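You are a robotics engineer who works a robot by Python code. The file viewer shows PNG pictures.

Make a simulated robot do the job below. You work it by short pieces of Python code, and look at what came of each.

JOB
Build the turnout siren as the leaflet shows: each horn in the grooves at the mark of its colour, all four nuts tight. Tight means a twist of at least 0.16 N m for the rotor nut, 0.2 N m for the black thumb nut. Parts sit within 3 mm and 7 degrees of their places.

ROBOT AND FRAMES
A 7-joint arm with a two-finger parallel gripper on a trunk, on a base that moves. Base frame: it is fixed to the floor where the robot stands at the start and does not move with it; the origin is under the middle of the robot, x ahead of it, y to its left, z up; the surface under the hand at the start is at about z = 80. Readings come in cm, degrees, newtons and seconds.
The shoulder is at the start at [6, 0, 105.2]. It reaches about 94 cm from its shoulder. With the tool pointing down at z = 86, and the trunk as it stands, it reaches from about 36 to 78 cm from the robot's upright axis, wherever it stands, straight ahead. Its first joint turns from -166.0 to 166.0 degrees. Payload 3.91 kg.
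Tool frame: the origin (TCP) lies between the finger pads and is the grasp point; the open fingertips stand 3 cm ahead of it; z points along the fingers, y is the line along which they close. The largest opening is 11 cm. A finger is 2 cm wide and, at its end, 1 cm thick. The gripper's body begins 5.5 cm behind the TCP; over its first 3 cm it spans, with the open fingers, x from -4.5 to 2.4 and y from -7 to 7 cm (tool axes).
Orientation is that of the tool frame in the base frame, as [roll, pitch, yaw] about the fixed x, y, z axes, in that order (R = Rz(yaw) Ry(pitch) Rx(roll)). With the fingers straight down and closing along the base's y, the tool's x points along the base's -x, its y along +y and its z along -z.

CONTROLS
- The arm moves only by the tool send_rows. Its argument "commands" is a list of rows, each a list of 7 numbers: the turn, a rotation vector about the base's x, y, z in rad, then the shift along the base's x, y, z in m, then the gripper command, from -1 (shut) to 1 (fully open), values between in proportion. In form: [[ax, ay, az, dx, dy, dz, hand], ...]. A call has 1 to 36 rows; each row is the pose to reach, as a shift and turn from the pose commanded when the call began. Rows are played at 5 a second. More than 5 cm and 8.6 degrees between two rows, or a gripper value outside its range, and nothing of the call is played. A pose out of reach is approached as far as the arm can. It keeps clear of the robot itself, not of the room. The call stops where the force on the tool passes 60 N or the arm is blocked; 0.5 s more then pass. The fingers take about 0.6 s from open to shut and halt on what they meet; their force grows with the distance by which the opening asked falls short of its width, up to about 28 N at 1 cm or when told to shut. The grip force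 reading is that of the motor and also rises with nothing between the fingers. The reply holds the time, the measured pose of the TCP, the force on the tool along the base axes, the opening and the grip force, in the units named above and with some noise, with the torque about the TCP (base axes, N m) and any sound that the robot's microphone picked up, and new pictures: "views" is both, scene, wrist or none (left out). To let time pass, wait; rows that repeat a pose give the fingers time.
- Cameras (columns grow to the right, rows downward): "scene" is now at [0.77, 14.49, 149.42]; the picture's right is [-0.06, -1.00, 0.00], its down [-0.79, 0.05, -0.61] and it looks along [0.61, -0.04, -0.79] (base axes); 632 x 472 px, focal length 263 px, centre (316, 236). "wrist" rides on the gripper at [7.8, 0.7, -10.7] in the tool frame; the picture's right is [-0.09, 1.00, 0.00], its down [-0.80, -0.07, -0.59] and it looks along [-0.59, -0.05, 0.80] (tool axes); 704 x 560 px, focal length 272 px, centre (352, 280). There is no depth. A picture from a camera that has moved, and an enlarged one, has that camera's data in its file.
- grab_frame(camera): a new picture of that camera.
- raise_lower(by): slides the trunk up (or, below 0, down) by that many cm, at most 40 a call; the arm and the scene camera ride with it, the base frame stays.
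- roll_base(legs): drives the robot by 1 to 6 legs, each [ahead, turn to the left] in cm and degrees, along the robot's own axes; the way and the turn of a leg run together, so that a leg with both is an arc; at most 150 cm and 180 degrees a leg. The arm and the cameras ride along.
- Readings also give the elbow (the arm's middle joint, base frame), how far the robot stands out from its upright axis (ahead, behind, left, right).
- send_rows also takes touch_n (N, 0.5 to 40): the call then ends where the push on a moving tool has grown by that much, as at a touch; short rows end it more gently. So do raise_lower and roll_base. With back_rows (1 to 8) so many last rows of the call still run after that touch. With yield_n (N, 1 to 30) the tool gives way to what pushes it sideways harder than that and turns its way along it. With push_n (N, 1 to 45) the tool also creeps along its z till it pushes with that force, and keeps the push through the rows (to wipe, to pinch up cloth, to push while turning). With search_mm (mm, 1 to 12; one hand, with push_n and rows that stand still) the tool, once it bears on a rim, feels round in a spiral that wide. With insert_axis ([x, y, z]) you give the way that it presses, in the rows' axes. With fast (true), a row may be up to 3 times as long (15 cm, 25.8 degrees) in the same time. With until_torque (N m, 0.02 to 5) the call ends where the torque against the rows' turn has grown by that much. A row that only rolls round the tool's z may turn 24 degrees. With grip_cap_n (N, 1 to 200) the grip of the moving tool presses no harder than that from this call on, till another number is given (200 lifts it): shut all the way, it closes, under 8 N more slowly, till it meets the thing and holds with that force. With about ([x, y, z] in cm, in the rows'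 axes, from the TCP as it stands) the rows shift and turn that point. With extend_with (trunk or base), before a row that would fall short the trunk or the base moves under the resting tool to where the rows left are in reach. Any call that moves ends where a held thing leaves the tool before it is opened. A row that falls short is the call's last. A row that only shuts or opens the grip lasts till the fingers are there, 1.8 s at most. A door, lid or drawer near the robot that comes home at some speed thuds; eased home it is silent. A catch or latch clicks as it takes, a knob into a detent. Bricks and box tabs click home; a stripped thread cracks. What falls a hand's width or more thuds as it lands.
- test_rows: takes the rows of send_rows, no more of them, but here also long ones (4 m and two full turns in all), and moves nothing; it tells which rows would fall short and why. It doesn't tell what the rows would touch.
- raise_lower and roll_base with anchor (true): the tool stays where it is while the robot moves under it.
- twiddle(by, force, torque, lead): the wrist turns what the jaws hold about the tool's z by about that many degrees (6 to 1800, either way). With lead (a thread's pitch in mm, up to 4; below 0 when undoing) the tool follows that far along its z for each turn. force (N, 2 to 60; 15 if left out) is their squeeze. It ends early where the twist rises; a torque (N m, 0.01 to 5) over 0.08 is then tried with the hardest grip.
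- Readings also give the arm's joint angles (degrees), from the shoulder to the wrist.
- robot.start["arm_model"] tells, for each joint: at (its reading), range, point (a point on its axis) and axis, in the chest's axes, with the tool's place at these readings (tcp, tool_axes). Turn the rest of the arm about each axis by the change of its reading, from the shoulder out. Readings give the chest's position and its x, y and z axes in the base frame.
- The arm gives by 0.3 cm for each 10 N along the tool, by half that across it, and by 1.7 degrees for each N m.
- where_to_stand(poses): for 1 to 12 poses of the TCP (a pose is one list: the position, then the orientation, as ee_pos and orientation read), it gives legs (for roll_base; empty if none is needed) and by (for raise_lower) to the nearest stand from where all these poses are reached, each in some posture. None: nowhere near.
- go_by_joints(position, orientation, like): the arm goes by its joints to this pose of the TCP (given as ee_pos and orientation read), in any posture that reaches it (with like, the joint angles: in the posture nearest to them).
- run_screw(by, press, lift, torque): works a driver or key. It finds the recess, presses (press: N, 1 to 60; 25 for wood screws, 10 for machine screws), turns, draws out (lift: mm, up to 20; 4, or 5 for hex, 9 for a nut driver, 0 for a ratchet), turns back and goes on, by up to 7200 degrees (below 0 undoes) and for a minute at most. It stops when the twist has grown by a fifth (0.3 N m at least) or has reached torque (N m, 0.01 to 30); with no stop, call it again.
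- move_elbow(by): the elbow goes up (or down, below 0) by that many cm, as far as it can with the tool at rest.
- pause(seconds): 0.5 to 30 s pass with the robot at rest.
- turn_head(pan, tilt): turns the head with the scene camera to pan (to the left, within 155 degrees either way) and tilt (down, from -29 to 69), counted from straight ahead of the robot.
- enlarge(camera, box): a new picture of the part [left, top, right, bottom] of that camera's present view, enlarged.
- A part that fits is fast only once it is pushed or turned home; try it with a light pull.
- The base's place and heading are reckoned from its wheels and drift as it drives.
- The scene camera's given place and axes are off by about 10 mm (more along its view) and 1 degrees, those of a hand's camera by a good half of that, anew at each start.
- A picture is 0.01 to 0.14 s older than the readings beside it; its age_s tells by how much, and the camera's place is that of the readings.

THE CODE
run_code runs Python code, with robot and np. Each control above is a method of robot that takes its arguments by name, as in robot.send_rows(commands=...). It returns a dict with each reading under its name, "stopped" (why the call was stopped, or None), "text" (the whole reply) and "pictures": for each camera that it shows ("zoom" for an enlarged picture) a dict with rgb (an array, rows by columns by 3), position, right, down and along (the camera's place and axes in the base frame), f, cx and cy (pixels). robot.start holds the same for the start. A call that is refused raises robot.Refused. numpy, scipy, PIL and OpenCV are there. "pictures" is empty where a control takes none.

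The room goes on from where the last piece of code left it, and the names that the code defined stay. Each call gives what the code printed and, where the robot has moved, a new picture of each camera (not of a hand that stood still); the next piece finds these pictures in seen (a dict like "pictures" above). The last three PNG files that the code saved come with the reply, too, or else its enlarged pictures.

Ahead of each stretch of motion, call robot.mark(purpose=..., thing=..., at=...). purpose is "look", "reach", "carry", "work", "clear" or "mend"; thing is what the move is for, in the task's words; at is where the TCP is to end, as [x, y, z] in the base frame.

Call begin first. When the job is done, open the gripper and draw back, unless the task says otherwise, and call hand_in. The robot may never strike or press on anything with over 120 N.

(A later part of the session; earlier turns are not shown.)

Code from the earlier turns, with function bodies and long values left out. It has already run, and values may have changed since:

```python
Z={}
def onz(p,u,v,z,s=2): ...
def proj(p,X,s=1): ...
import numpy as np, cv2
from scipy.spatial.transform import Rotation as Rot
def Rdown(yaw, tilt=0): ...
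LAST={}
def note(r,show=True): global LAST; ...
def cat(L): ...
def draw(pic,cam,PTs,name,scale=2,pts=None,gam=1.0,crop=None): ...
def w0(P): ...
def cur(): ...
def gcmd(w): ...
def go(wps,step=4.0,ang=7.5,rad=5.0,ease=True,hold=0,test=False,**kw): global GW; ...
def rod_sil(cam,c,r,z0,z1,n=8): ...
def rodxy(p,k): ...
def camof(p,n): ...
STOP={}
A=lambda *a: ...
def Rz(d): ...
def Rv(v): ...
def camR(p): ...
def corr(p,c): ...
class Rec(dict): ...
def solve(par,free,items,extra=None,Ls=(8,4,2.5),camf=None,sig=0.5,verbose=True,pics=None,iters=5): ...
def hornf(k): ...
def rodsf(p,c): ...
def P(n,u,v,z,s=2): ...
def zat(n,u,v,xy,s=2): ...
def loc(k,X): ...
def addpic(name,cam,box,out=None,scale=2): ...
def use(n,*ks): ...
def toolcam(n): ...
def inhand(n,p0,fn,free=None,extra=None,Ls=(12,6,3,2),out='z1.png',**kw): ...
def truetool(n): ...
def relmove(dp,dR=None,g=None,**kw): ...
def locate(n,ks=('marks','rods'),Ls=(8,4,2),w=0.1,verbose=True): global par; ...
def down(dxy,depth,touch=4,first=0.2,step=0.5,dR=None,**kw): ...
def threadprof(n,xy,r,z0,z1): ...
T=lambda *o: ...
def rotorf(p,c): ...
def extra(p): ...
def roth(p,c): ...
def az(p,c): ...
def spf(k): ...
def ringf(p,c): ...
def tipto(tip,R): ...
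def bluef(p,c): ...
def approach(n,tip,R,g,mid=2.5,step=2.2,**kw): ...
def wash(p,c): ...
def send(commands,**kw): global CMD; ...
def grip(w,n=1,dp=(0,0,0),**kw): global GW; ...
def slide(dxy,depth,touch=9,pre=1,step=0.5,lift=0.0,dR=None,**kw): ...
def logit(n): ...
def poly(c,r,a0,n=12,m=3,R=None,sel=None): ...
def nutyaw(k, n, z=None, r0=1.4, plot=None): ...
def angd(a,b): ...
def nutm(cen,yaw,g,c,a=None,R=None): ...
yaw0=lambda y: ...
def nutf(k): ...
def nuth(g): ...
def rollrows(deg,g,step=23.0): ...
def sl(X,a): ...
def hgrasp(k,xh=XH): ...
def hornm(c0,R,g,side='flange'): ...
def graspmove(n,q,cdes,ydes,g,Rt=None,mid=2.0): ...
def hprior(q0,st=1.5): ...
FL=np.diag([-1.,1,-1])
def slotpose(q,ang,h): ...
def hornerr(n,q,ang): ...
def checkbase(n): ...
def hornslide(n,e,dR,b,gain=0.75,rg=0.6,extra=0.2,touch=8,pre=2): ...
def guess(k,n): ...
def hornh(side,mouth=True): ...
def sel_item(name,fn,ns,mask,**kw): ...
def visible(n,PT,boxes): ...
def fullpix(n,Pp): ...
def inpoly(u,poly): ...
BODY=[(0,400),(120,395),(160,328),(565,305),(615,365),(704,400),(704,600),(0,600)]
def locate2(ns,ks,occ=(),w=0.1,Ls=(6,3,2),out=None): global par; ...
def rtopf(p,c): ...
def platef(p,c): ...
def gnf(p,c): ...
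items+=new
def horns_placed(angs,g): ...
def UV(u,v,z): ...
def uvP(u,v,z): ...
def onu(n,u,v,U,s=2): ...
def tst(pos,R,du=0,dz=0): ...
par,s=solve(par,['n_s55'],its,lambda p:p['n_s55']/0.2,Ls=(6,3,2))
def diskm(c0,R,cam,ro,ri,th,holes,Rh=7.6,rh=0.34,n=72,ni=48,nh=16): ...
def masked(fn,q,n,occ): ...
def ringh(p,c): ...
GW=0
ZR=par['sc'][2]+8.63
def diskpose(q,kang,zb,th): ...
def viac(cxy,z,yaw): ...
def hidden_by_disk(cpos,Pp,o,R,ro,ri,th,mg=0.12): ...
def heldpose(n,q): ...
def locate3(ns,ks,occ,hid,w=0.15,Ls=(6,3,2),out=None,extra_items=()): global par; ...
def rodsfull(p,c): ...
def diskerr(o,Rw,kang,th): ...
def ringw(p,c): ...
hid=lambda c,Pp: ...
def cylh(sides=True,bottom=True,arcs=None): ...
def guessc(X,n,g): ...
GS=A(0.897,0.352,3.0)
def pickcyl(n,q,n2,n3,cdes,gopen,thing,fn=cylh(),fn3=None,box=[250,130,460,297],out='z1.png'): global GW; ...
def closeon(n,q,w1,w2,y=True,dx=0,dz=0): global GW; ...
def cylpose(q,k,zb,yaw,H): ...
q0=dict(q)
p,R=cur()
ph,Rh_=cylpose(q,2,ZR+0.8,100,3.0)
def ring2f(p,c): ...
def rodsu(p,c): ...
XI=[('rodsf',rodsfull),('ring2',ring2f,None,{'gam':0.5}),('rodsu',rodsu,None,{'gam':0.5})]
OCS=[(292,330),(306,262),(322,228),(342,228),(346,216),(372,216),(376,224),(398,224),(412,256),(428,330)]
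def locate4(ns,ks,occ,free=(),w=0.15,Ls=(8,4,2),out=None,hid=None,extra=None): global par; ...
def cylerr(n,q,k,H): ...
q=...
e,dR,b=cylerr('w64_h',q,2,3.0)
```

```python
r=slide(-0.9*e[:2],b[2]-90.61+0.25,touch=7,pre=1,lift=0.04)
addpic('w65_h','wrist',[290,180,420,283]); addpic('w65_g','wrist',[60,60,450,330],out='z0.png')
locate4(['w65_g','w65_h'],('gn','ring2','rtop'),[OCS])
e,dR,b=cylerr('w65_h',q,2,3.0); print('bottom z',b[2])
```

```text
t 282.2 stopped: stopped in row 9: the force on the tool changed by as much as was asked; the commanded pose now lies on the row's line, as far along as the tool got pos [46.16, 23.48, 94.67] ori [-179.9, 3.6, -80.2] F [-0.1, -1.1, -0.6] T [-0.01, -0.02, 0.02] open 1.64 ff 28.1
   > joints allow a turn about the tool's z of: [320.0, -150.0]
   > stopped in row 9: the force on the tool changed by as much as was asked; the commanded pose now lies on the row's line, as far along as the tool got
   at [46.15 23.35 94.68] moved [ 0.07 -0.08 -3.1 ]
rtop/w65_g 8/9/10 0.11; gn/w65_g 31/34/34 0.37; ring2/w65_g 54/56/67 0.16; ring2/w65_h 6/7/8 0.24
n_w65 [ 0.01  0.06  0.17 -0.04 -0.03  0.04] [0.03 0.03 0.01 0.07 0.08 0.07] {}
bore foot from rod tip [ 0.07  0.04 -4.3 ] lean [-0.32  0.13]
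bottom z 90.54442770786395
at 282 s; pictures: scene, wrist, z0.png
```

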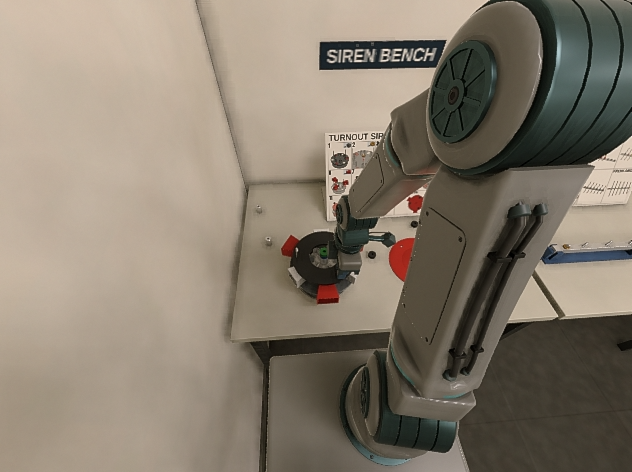

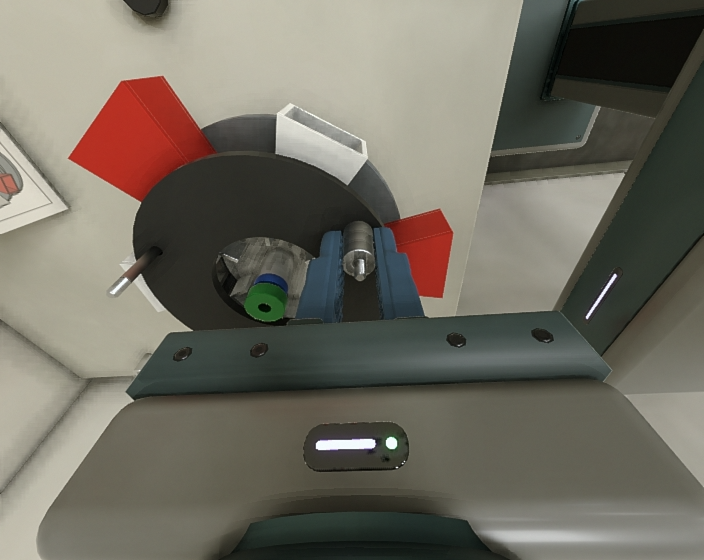

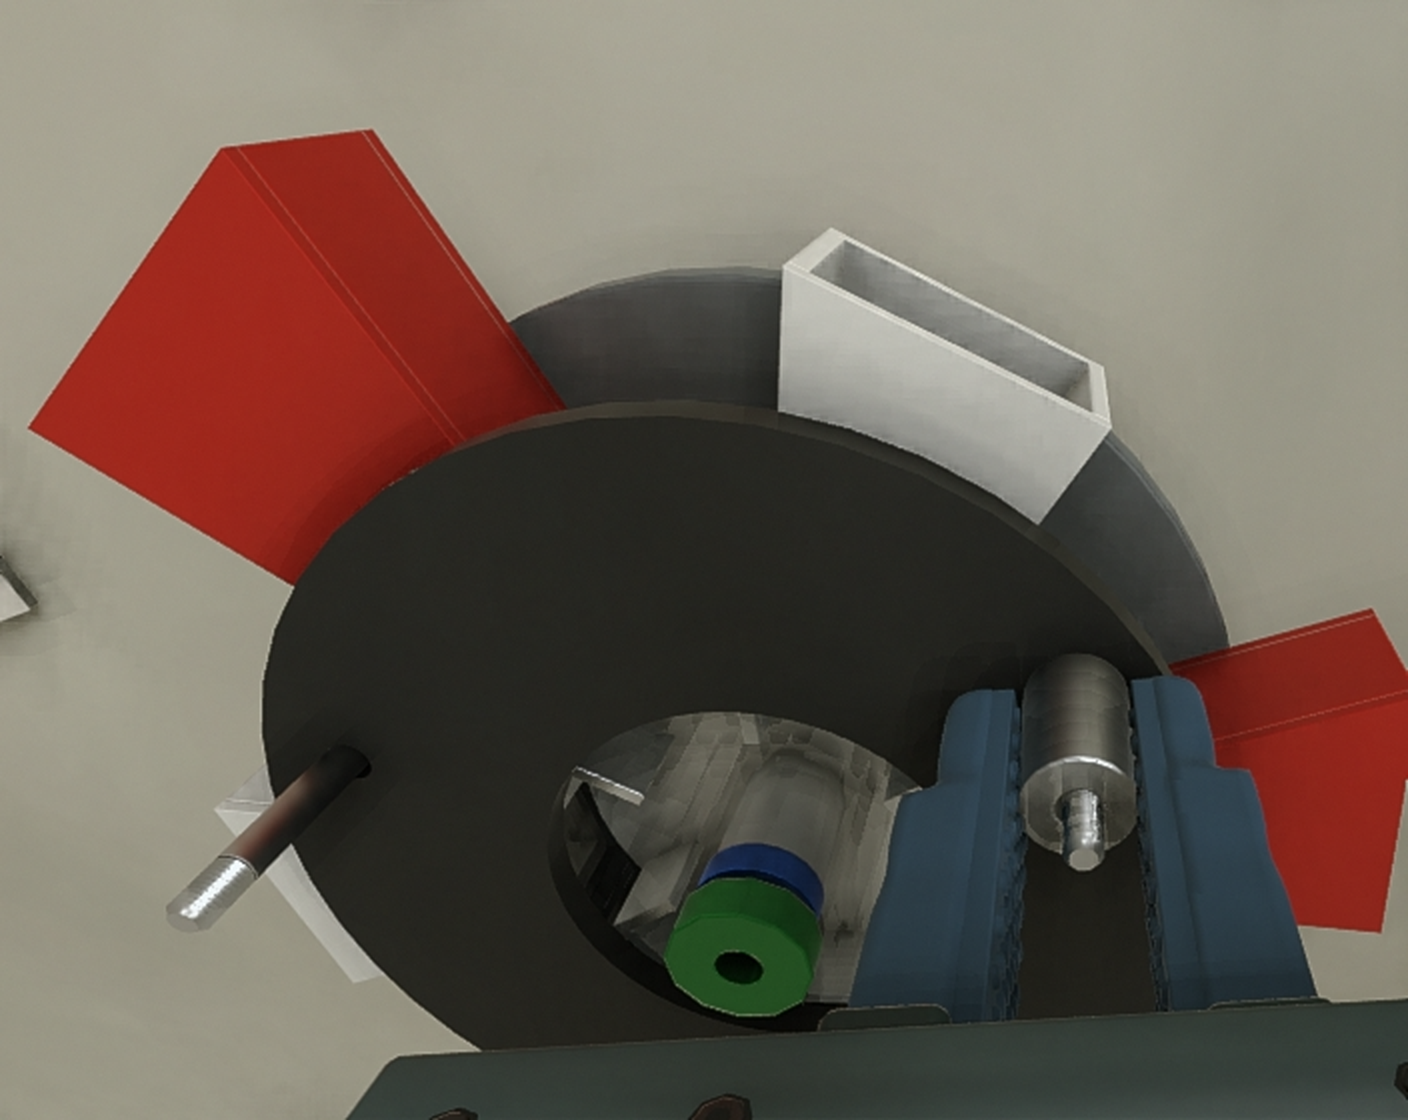

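```python
p,R=cur()
robot.mark(purpose='clear',thing='spacer',at=[float(p[0]),float(p[1]),float(p[2]+6)])
grip(3.2)
Rs_=Rdown(100,0); fin=tipto(A(*par['sp2'][:2],81.05),Rs_)
robot.mark(purpose='reach',thing='spacer',at=[float(x) for x in fin])
go([(p+A(0,0,6.5),R,3.2,1.5),(A(58.5,42.5,100.5),Rs_,3.2,4),(fin+A(0,0,8),Rs_,3.2,3.0),(fin+A(0,0,3.2),Rs_,3.2)],step=3.8)
addpic('w66_h','wrist',[250,130,460,297]); addpic('w66_m','wrist',[0,0,704,340])
locate(['w66_m','w66_h'],('sp2','sp1'),Ls=(14,7,3,2),w=0.15)
q0=guessc((*par['sp2'],82.98),'w66_h',GS); print(q0)
q=inhand('w66_h',q0,cylh(),['c'],lambda p:A((p['c'][2]-q0['c'][2])/0.03),Ls=(5,2))
```

```text
t 282.7 stopped: None pos [46.16, 23.49, 94.67] ori [-179.9, 3.6, -80.2] F [0.5, -1.3, -0.4] T [0.03, 0.03, -0.01] open 3.17 ff 0.0
   > mean force: [-0.19, -0.09, -0.02]
   > joints allow a turn about the tool's z of: [320.0, -150.0]
t 285.9 stopped: None pos [62.05, 47.97, 87.23] ori [179.8, 0.3, -80.3] F [0.0, 0.8, -0.4] T [0.0, 0.0, -0.04] open 3.17 ff 0.0
   > joints allow a turn about the tool's z of: [280.0, -150.0]
   at [62.07 48.15 87.1 ] err [ 0.39  0.21 -0.15] rot err [ 0.36  0.41 -0.21] j [-15.8, 49.4, 15.4, 90.4, -16.8, 42.5, -50.9] rows 14
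sp1/w66_m 28/28/28 0.25; sp2/w66_m 28/28/28 0.16; sp2/w66_h 27/28/28 0.37
n_w66 [-0.03 -0.03 -0.06  0.02 -0.07 -0.02]
{'c': array([-0.1 ,  0.43, -4.16]), 't': array([-0.27,  0.4 ]), 'g': array([0.9 , 0.35, 3.  ])}
h/w66_h 63/66/72 0.09
c [-0.1, 0.434, -4.153] +- [0.01 0.   0.02]
t [-0.275, 0.404] +- None
g [0.897, 0.352, 3.0] +- None
at 286 s; pictures: scene, wrist, z1.png
```

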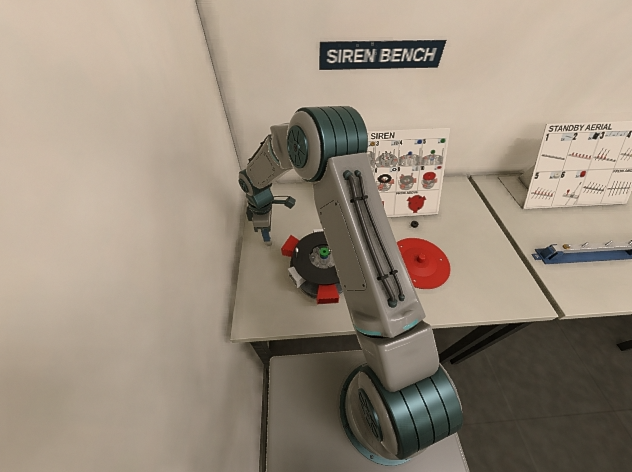

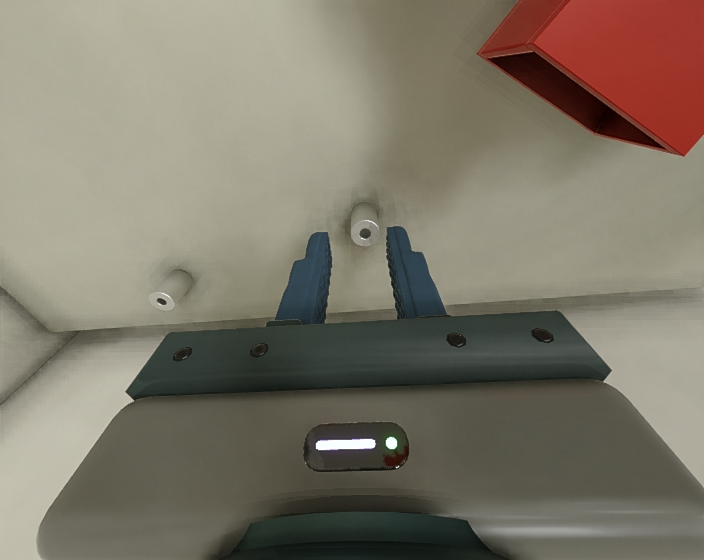

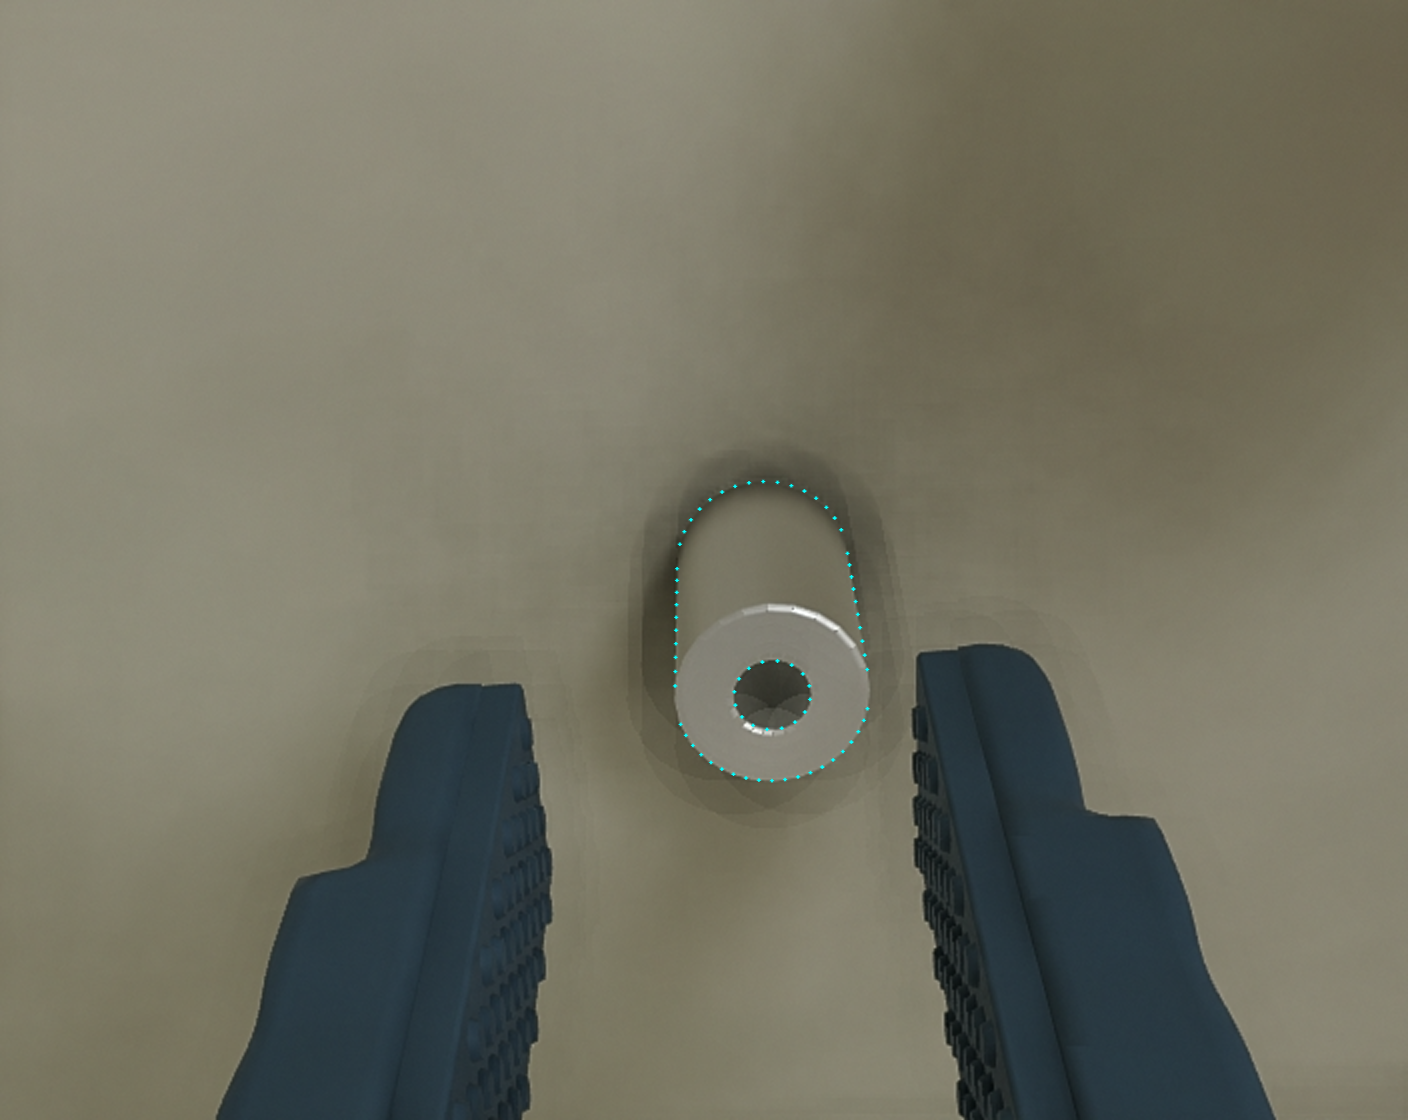

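```python
q=pickcyl('w66_h',q,'w67_h',None,(0.0,0.07,-1.05),3.2,'spacer')
assert abs(q['c'][1])<0.35
closeon('w67_h',q,2.6,2.1)
addpic('w68_h','wrist',[290,180,420,283])
q0=dict(q); q0['c']=A(q['c'][0],0,q['c'][2])
q=inhand('w68_h',q0,cylh(sides=-2.1,arcs=[(125,235)]),['c','t'],lambda p:np.r_[(p['t']-q0['t'])/1.0,(p['c'][2]-q0['c'][2])/0.05],Ls=(14,7,3,2),out='z0.png')
assert 1.5<LAST['opening']<1.8
p,R=cur(); ph,Rh_=cylpose(q,1,ZR+0.8,100,3.0)
robot.mark(purpose='carry',thing='spacer',at=[float(x) for x in cylpose(q,1,90.62,100,3.0)[0]])
go([(p+A(0,0,10),R,0,4),(A(57.5,43.5,101.5),Rh_,0,5),(ph+A(0,0,2.0),Rh_,0,1.8),(ph,Rh_,0)],step=3.6)
addpic('w69_h','wrist',[290,180,420,283],out='z1.png'); addpic('w69_g','wrist',[130,0,560,340])
q=inhand('w69_h',q,cylh(sides=-2.1,arcs=[(125,235)]),['c','t'],lambda p:np.r_[(p['t']-q['t'])/1.0,(p['c'][2]-q['c'][2])/0.03],Ls=(5,2),out='z1.png')
locate4(['w69_g','w69_h'],('gn','ring2','rodsu','rtop'),[OCS],out='z2.png')
e,dR,b=cylerr('w69_h',q,1,3.0)
```

```text
t 287.0 stopped: None pos [61.54, 48.07, 84.07] ori [179.8, 0.3, -80.2] F [-0.5, 0.2, -0.5] T [-0.01, 0.01, -0.01] open 3.17 ff 0.0
   > joints allow a turn about the tool's z of: [280.0, -150.0]
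   at [61.52 48.03 83.93] err [-0.19  0.02 -0.07] rot err [-0.12  0.02  0.01] j [-16.7, 52.2, 14.4, 91.1, -17.7, 39.0, -49.9] rows 4
h/w67_h 64/65/72 0.13
c [-0.131, -0.089, -0.954] +- [0.01 0.   0.02]
t [-0.275, 0.404] +- None
g [0.897, 0.352, 3.0] +- None
t 288.2 stopped: None pos [61.54, 47.99, 84.11] ori [179.8, 0.3, -80.2] F [-0.6, -0.3, -0.1] T [0.0, -0.06, 0.01] open 1.56 ff 28.3
   > mean force: [0.01, 0.15, -0.22]
   > joints allow a turn about the tool's z of: [280.0, -150.0]
h/w68_h 26/36/62 0.52
c [-0.186, 0.047, -0.859] +- [0.02 0.   0.02]
t [-1.163, 3.294] +- [0.11 0.17]
g [0.897, 0.352, 3.0] +- None
t 290.8 stopped: None pos [50.31, 35.95, 99.57] ori [179.0, 3.1, -80.0] F [-0.8, 0.3, 0.1] T [0.0, 0.02, -0.01] open 1.56 ff 27.8
   > joints allow a turn about the tool's z of: [300.0, -160.0]
   at [50.32 36.09 99.54] err [-0.23 -0.01  0.03] rot err [-0.02  0.1   0.07] j [-0.8, 18.3, 23.2, 122.7, -5.9, 40.3, -62.2] rows 11
h/w69_h 11/22/62 0.95
c [-0.186, 0.059, -0.867] +- [0.02 0.01 0.03]
t [-1.546, 4.255] +- [0.12 0.2 ]
g [0.897, 0.352, 3.0] +- None
gn/w69_g 35/36/36 0.33; ring2/w69_g 74/78/78 0.20; ring2/w69_h 11/12/12 0.15; rodsu/w69_g 13/18/20 0.60; rodsu/w69_h 16/16/20 0.11
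n_w69 [ 0.02  0.02  0.01 -0.06 -0.13 -0.08] [0.02 0.02 0.01 0.05 0.05 0.02] {}
bore foot from rod tip [-0.2  -0.02  0.84] lean [-0.59  0.84]
at 291 s; pictures: scene, wrist, z0.png, z1.png, z2.png
```

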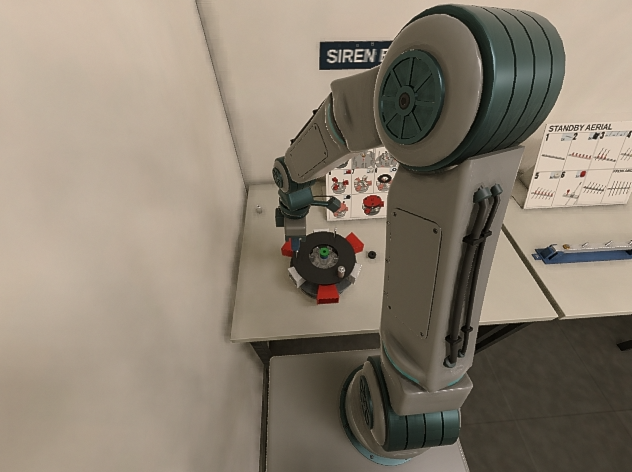

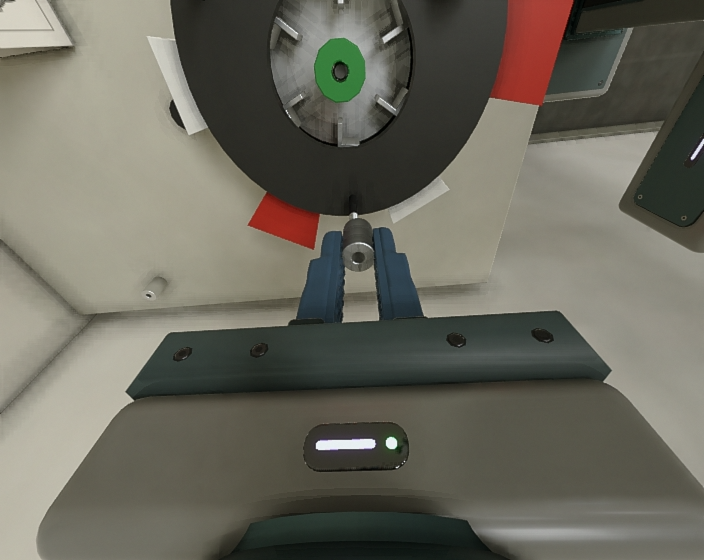

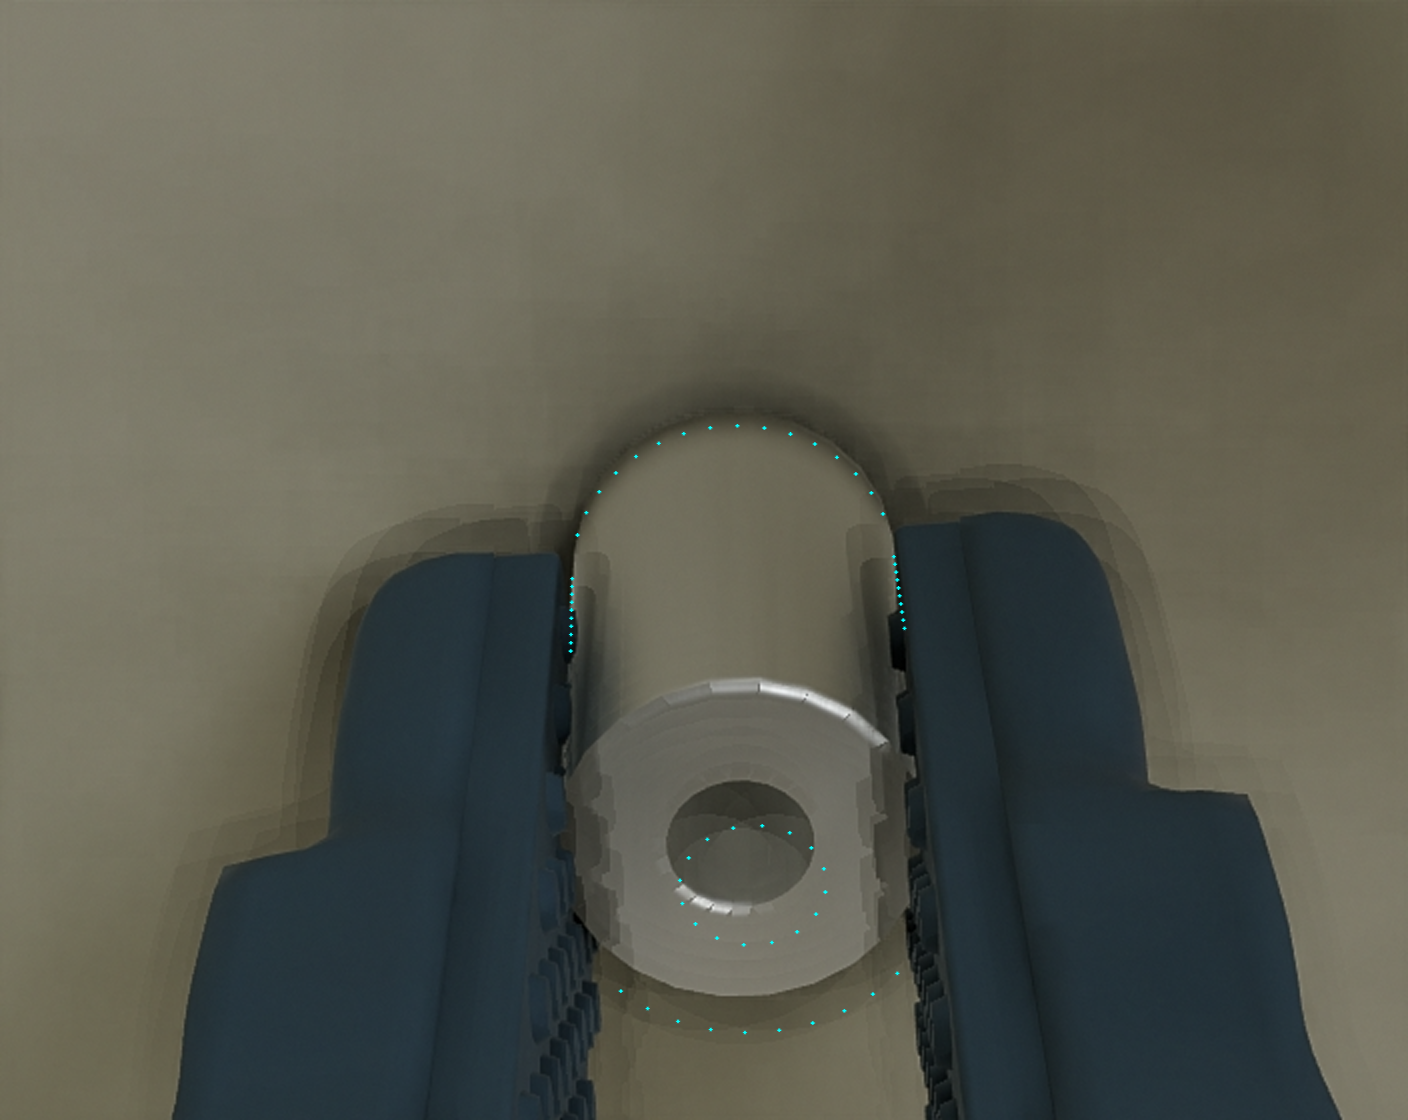

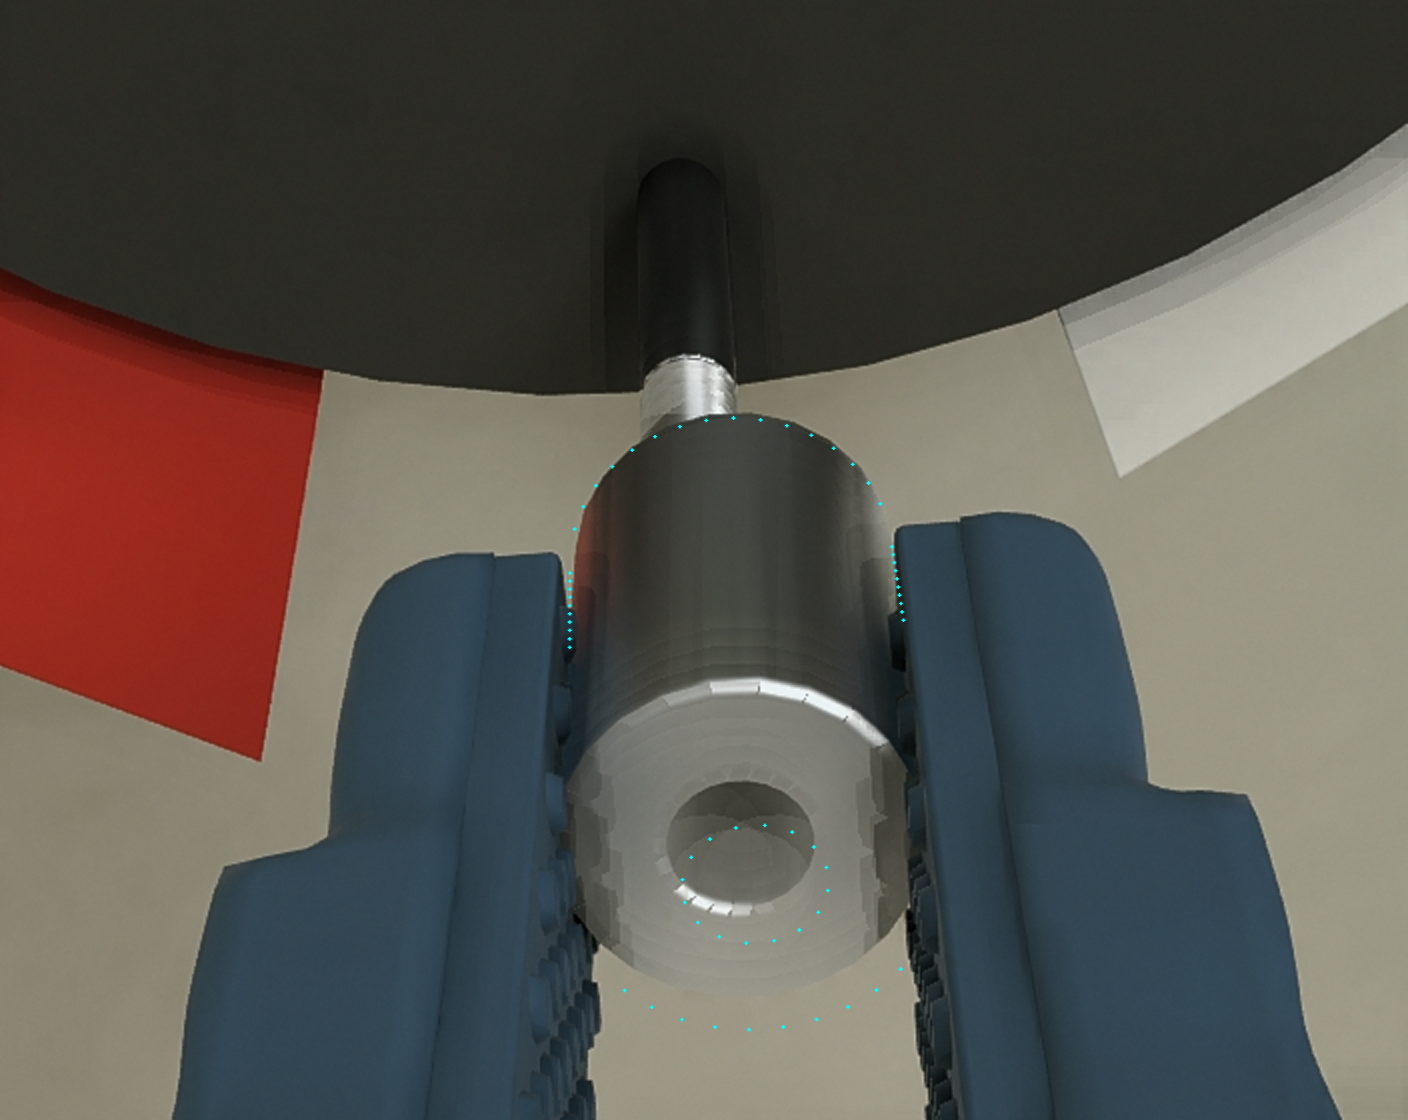

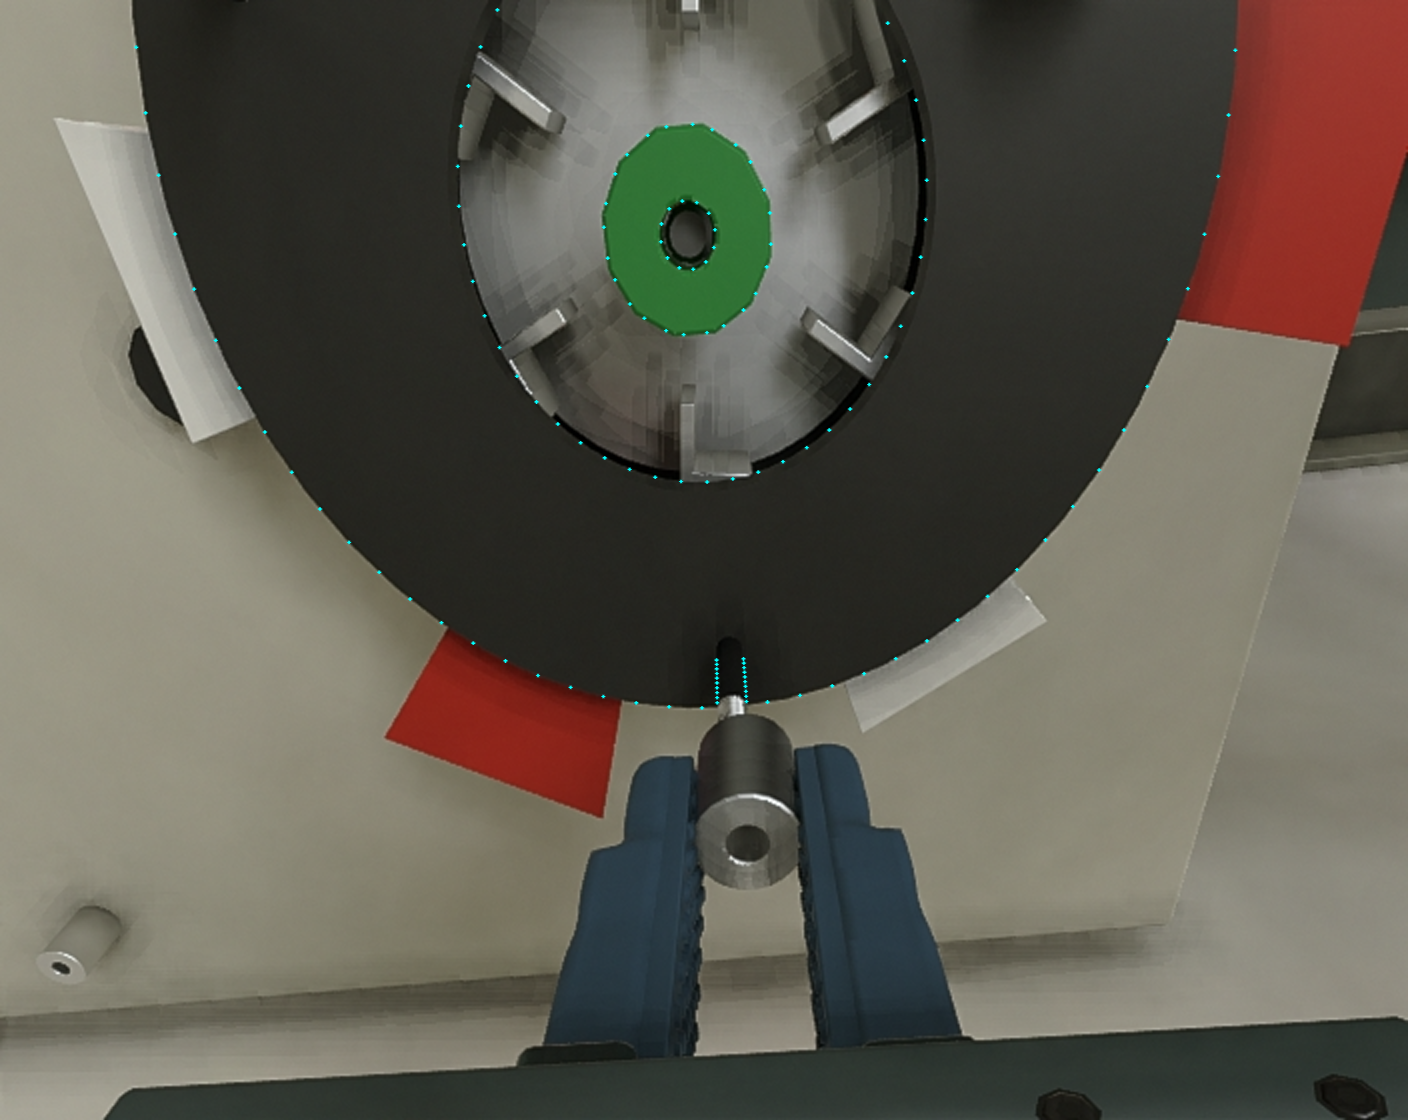

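```python
def cylfit(n,q,pix=None,out='z1.png',sz=0.1):
    c=toolcam(n); best=None; fn=cylh(sides=-2.1,arcs=[(125,235)])
    q0=dict(q)
    if pix is not None: q0['c']=onz(c,pix[0],pix[1],q['c'][2],2)
    return inhand(n,q0,fn,['c','t'],lambda p:np.r_[(p['t']-q0['t'])/1.0,(p['c'][2]-q0['c'][2])/sz],Ls=(10,5,2),out=out)
q=dict(c=A(-0.3,0,-0.99),t=A(-0.2,0.4),g=GS)
q=cylfit('w68_h',q,(741,843),out='z0.png')
q=cylfit('w69_h',q,None)
e,dR,b=cylerr('w69_h',q,1,3.0)
```

```text
h/w68_h 51/54/62 0.23
c [-0.321, -0.002, -1.034] +- [0.01 0.   0.02]
t [-0.199, 0.293] +- [0.05 0.11]
g [0.897, 0.352, 3.0] +- None
h/w69_h 50/55/62 0.24
c [-0.309, -0.001, -1.05] +- [0.01 0.   0.02]
t [-0.159, 0.251] +- [0.05 0.1 ]
g [0.897, 0.352, 3.0] +- None
bore foot from rod tip [-0.23  0.07  0.65] lean [ 1.47 -2.86]
at 291 s; pictures: z0.png, z1.png
```

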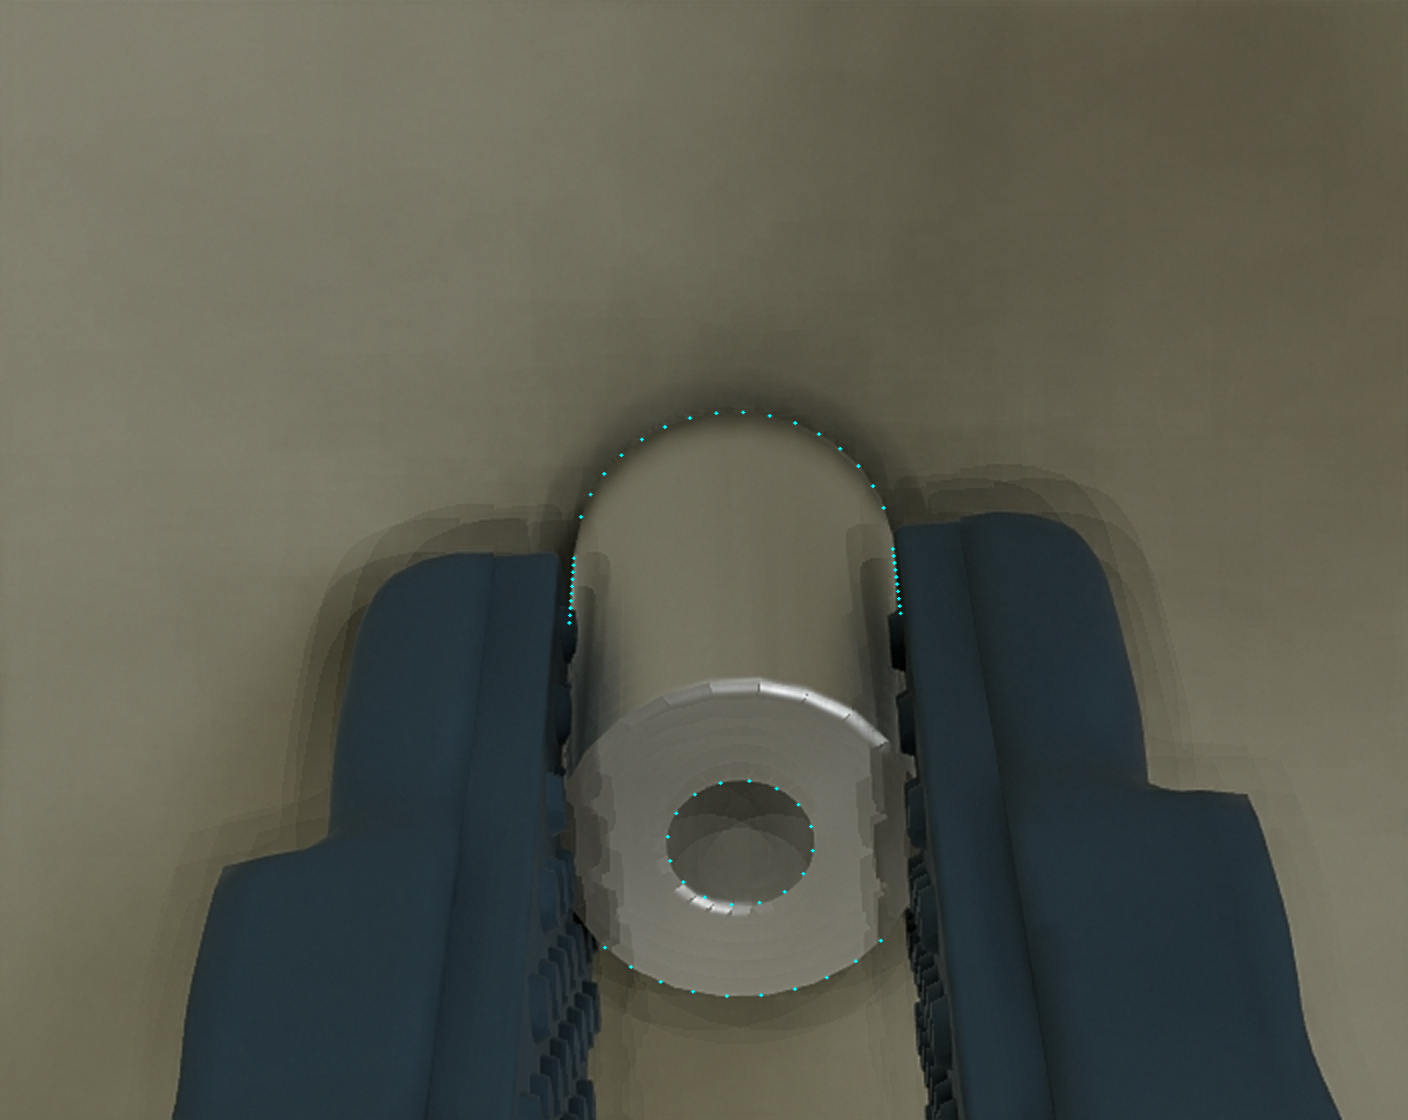

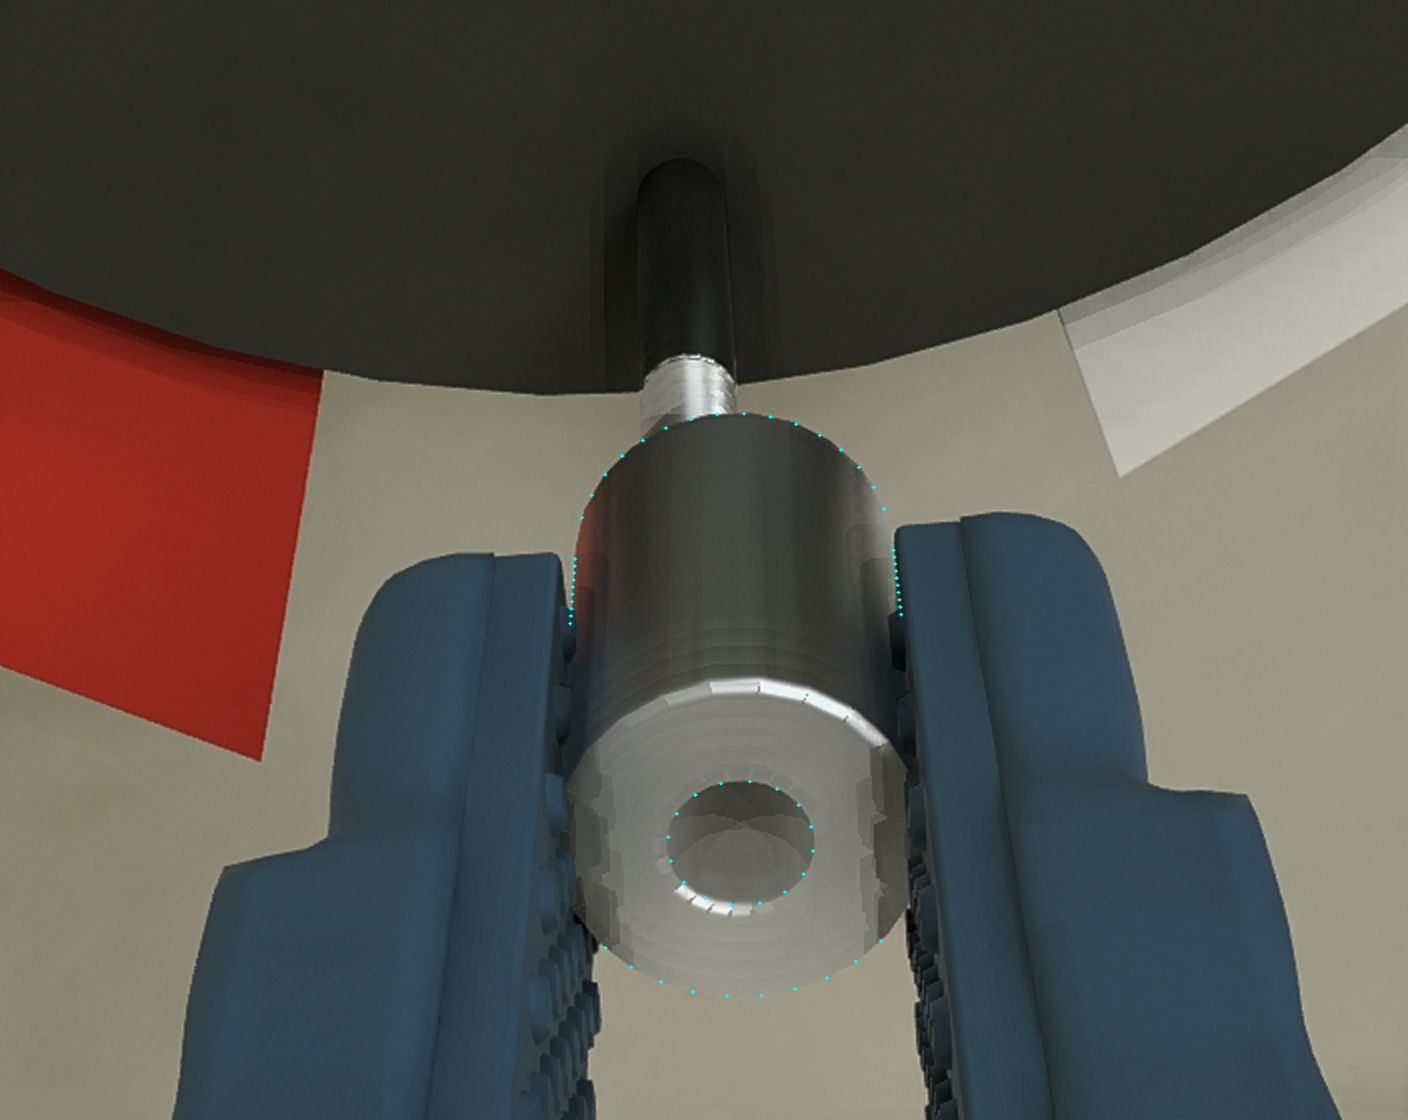

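```python
r=hornslide('w69_h',A(e[0],e[1],e[2]+ZR-90.61),dR,b,gain=0.75,rg=1.0,extra=0.25,touch=7,pre=3)
addpic('w70_h','wrist',[290,180,420,283]); addpic('w70_g','wrist',[130,0,560,340],out='z0.png')
locate4(['w70_g','w70_h'],('gn','ring2'),[OCS])
e,dR,b=cylerr('w70_h',q,1,3.0); print('bottom z',b[2])
```

```text
shift [ 0.07  0.15 -0.01] turn [-2.86 -1.47  0.  ]
t 294.4 stopped: stopped in row 15: the force on the tool changed by as much as was asked; the commanded pose now lies on the row's line, as far along as the tool got pos [50.37, 36.21, 94.71] ori [-179.8, 0.0, -80.1] F [0.9, 0.3, 1.1] T [0.02, -0.01, 0.02] open 1.56 ff 28.2
   > joints allow a turn about the tool's z of: [300.0, -160.0]
   > stopped in row 15: the force on the tool changed by as much as was asked; the commanded pose now lies on the row's line, as far along as the tool got
   at [50.43 36.39 94.78] moved [ 0.11  0.3  -4.76]
gn/w70_g 34/35/36 0.26; ring2/w70_g 64/64/67 0.23; ring2/w70_h 3/3/3 0.42
n_w70 [ 0.03 -0.15  0.01 -0.14 -0.04 -0.03] [0.01 0.01 0.01 0.05 0.09 0.12] {}
bore foot from rod tip [-0.01  0.05 -4.2 ] lean [-0.29  0.01]
bottom z 90.64667260263076
at 294 s; pictures: scene, wrist, z0.png
```

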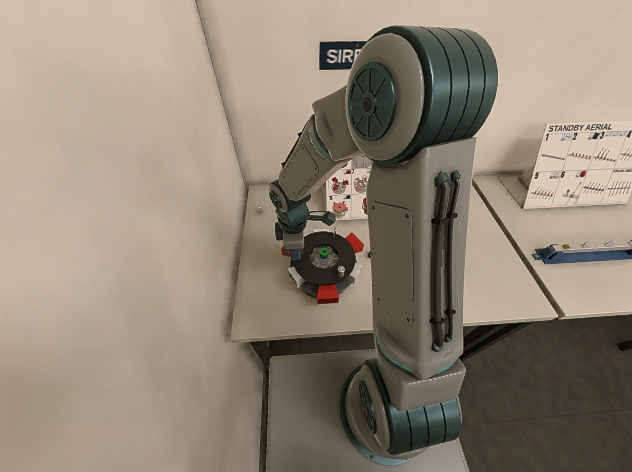

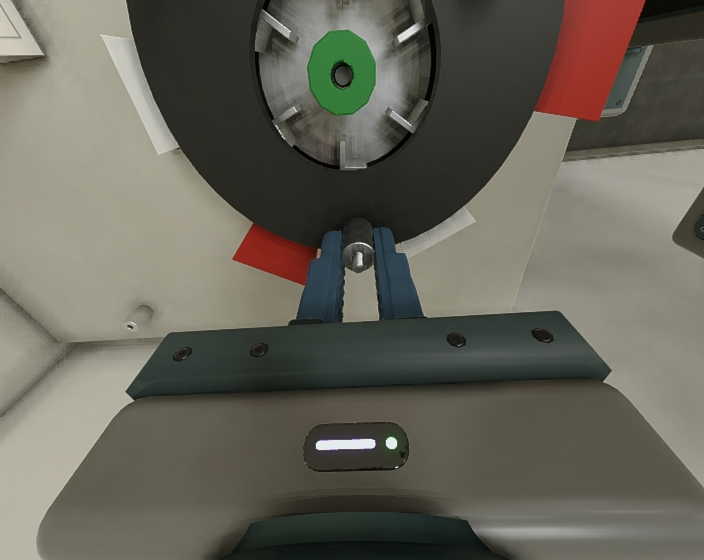

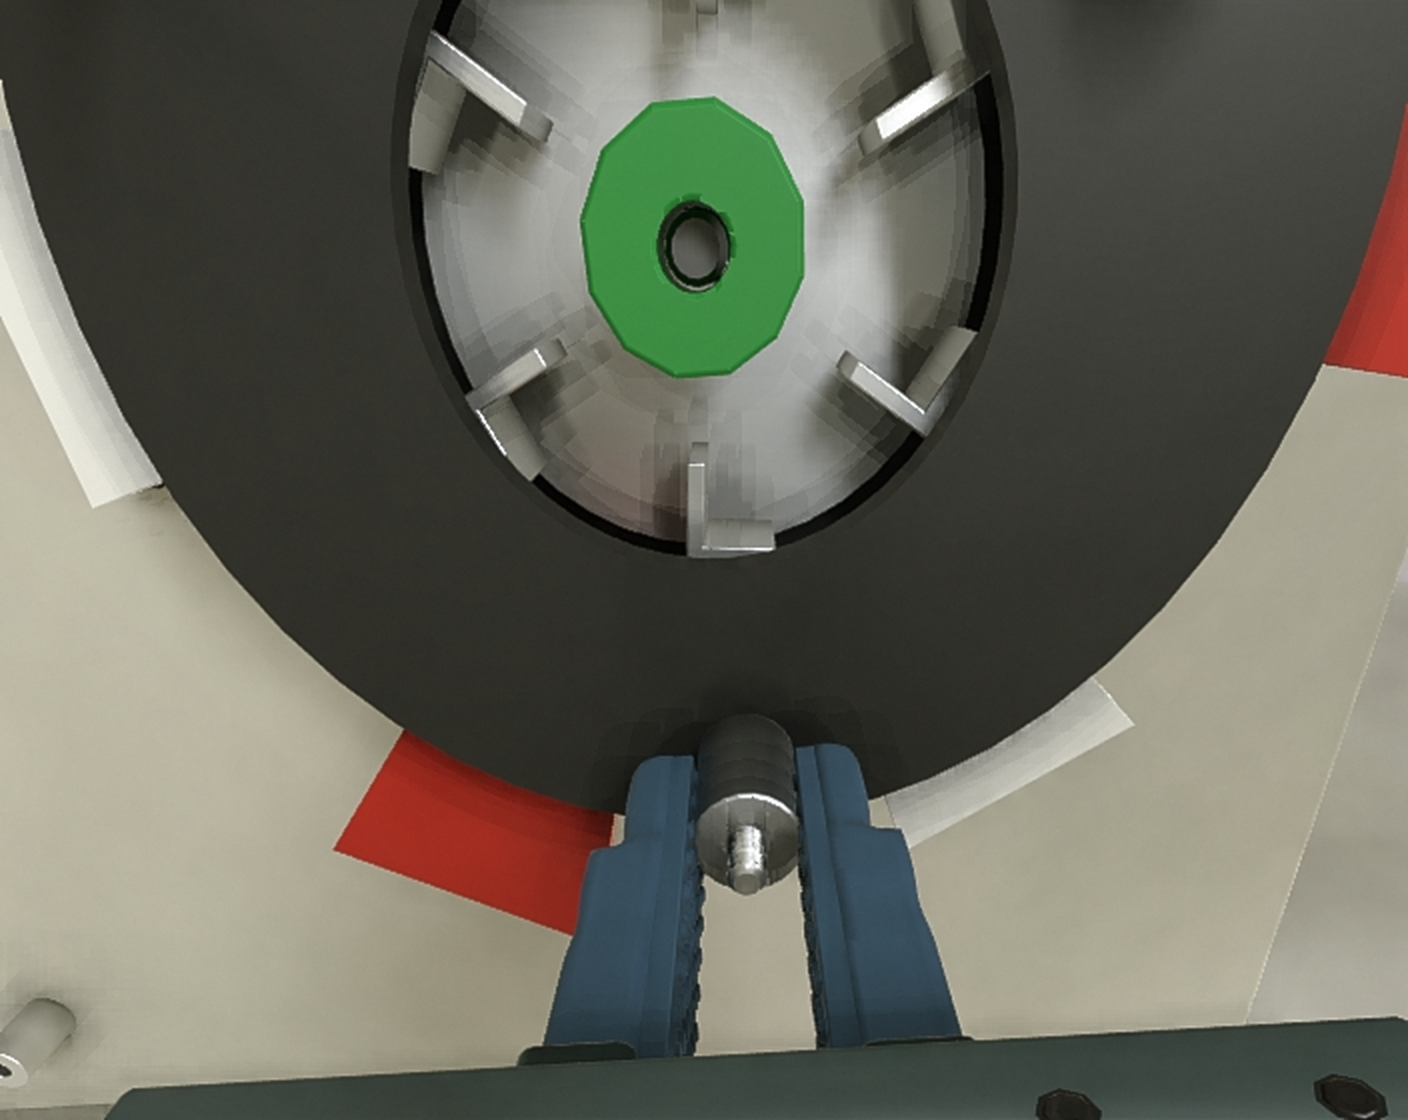

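```python
p,R=cur()
robot.mark(purpose='clear',thing='spacer',at=[float(p[0]),float(p[1]),float(p[2]+5)])
grip(3.2)
Rs_=Rdown(100,4); fin=tipto(A(*par['sp1'][:2],81.05),Rs_)
robot.mark(purpose='reach',thing='spacer',at=[float(x) for x in fin])
go([(p+A(0,0,6.0),R,3.2,1.5),(A(64,46,99),Rdown(100,2),3.2,6),(fin+A(-1,-0.8,8),Rs_,3.4,3.0),(fin+A(0,0,3.2),Rs_,3.4)],step=3.8)
addpic('w71_h','wrist',[250,130,460,297]); addpic('w71_m','wrist',[0,0,704,340])
q0=guessc((*par['sp1'],82.98),'w71_h',GS); print(q0)
q=inhand('w71_h',q0,cylh(),['c'],lambda p:A((p['c'][2]-q0['c'][2])/0.1),Ls=(14,7,3,2))
```

```text
t 295.0 stopped: None pos [50.37, 36.23, 94.69] ori [-179.8, 0.0, -80.0] F [0.3, 0.1, -0.1] T [0.01, -0.01, -0.01] open 3.21 ff 0.1
   > mean force: [0.05, 0.14, 0.53]
   > joints allow a turn about the tool's z of: [300.0, -160.0]
t 298.2 stopped: None pos [76.0, 54.37, 87.35] ori [179.8, 3.8, -79.9] F [0.7, -0.3, -0.3] T [-0.01, 0.04, 0.0] open 3.31 ff 0.1
   > joints allow a turn about the tool's z of: [250.0, -120.0]
   at [76.04 54.37 87.29] err [-0.13 -0.2   0.05] rot err [-0.23  0.27  0.11] j [-16.9, 73.3, 18.5, 38.8, -15.2, 68.0, -62.0] rows 14
{'c': array([ 0.09, -0.19, -4.32]), 't': array([-0.3 ,  3.82]), 'g': array([0.9 , 0.35, 3.  ])}
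h/w71_h 65/67/72 0.10
c [0.078, -0.114, -4.335] +- [0.01 0.   0.02]
t [-0.304, 3.818] +- None
g [0.897, 0.352, 3.0] +- None
at 298 s; pictures: scene, wrist, z1.png
```

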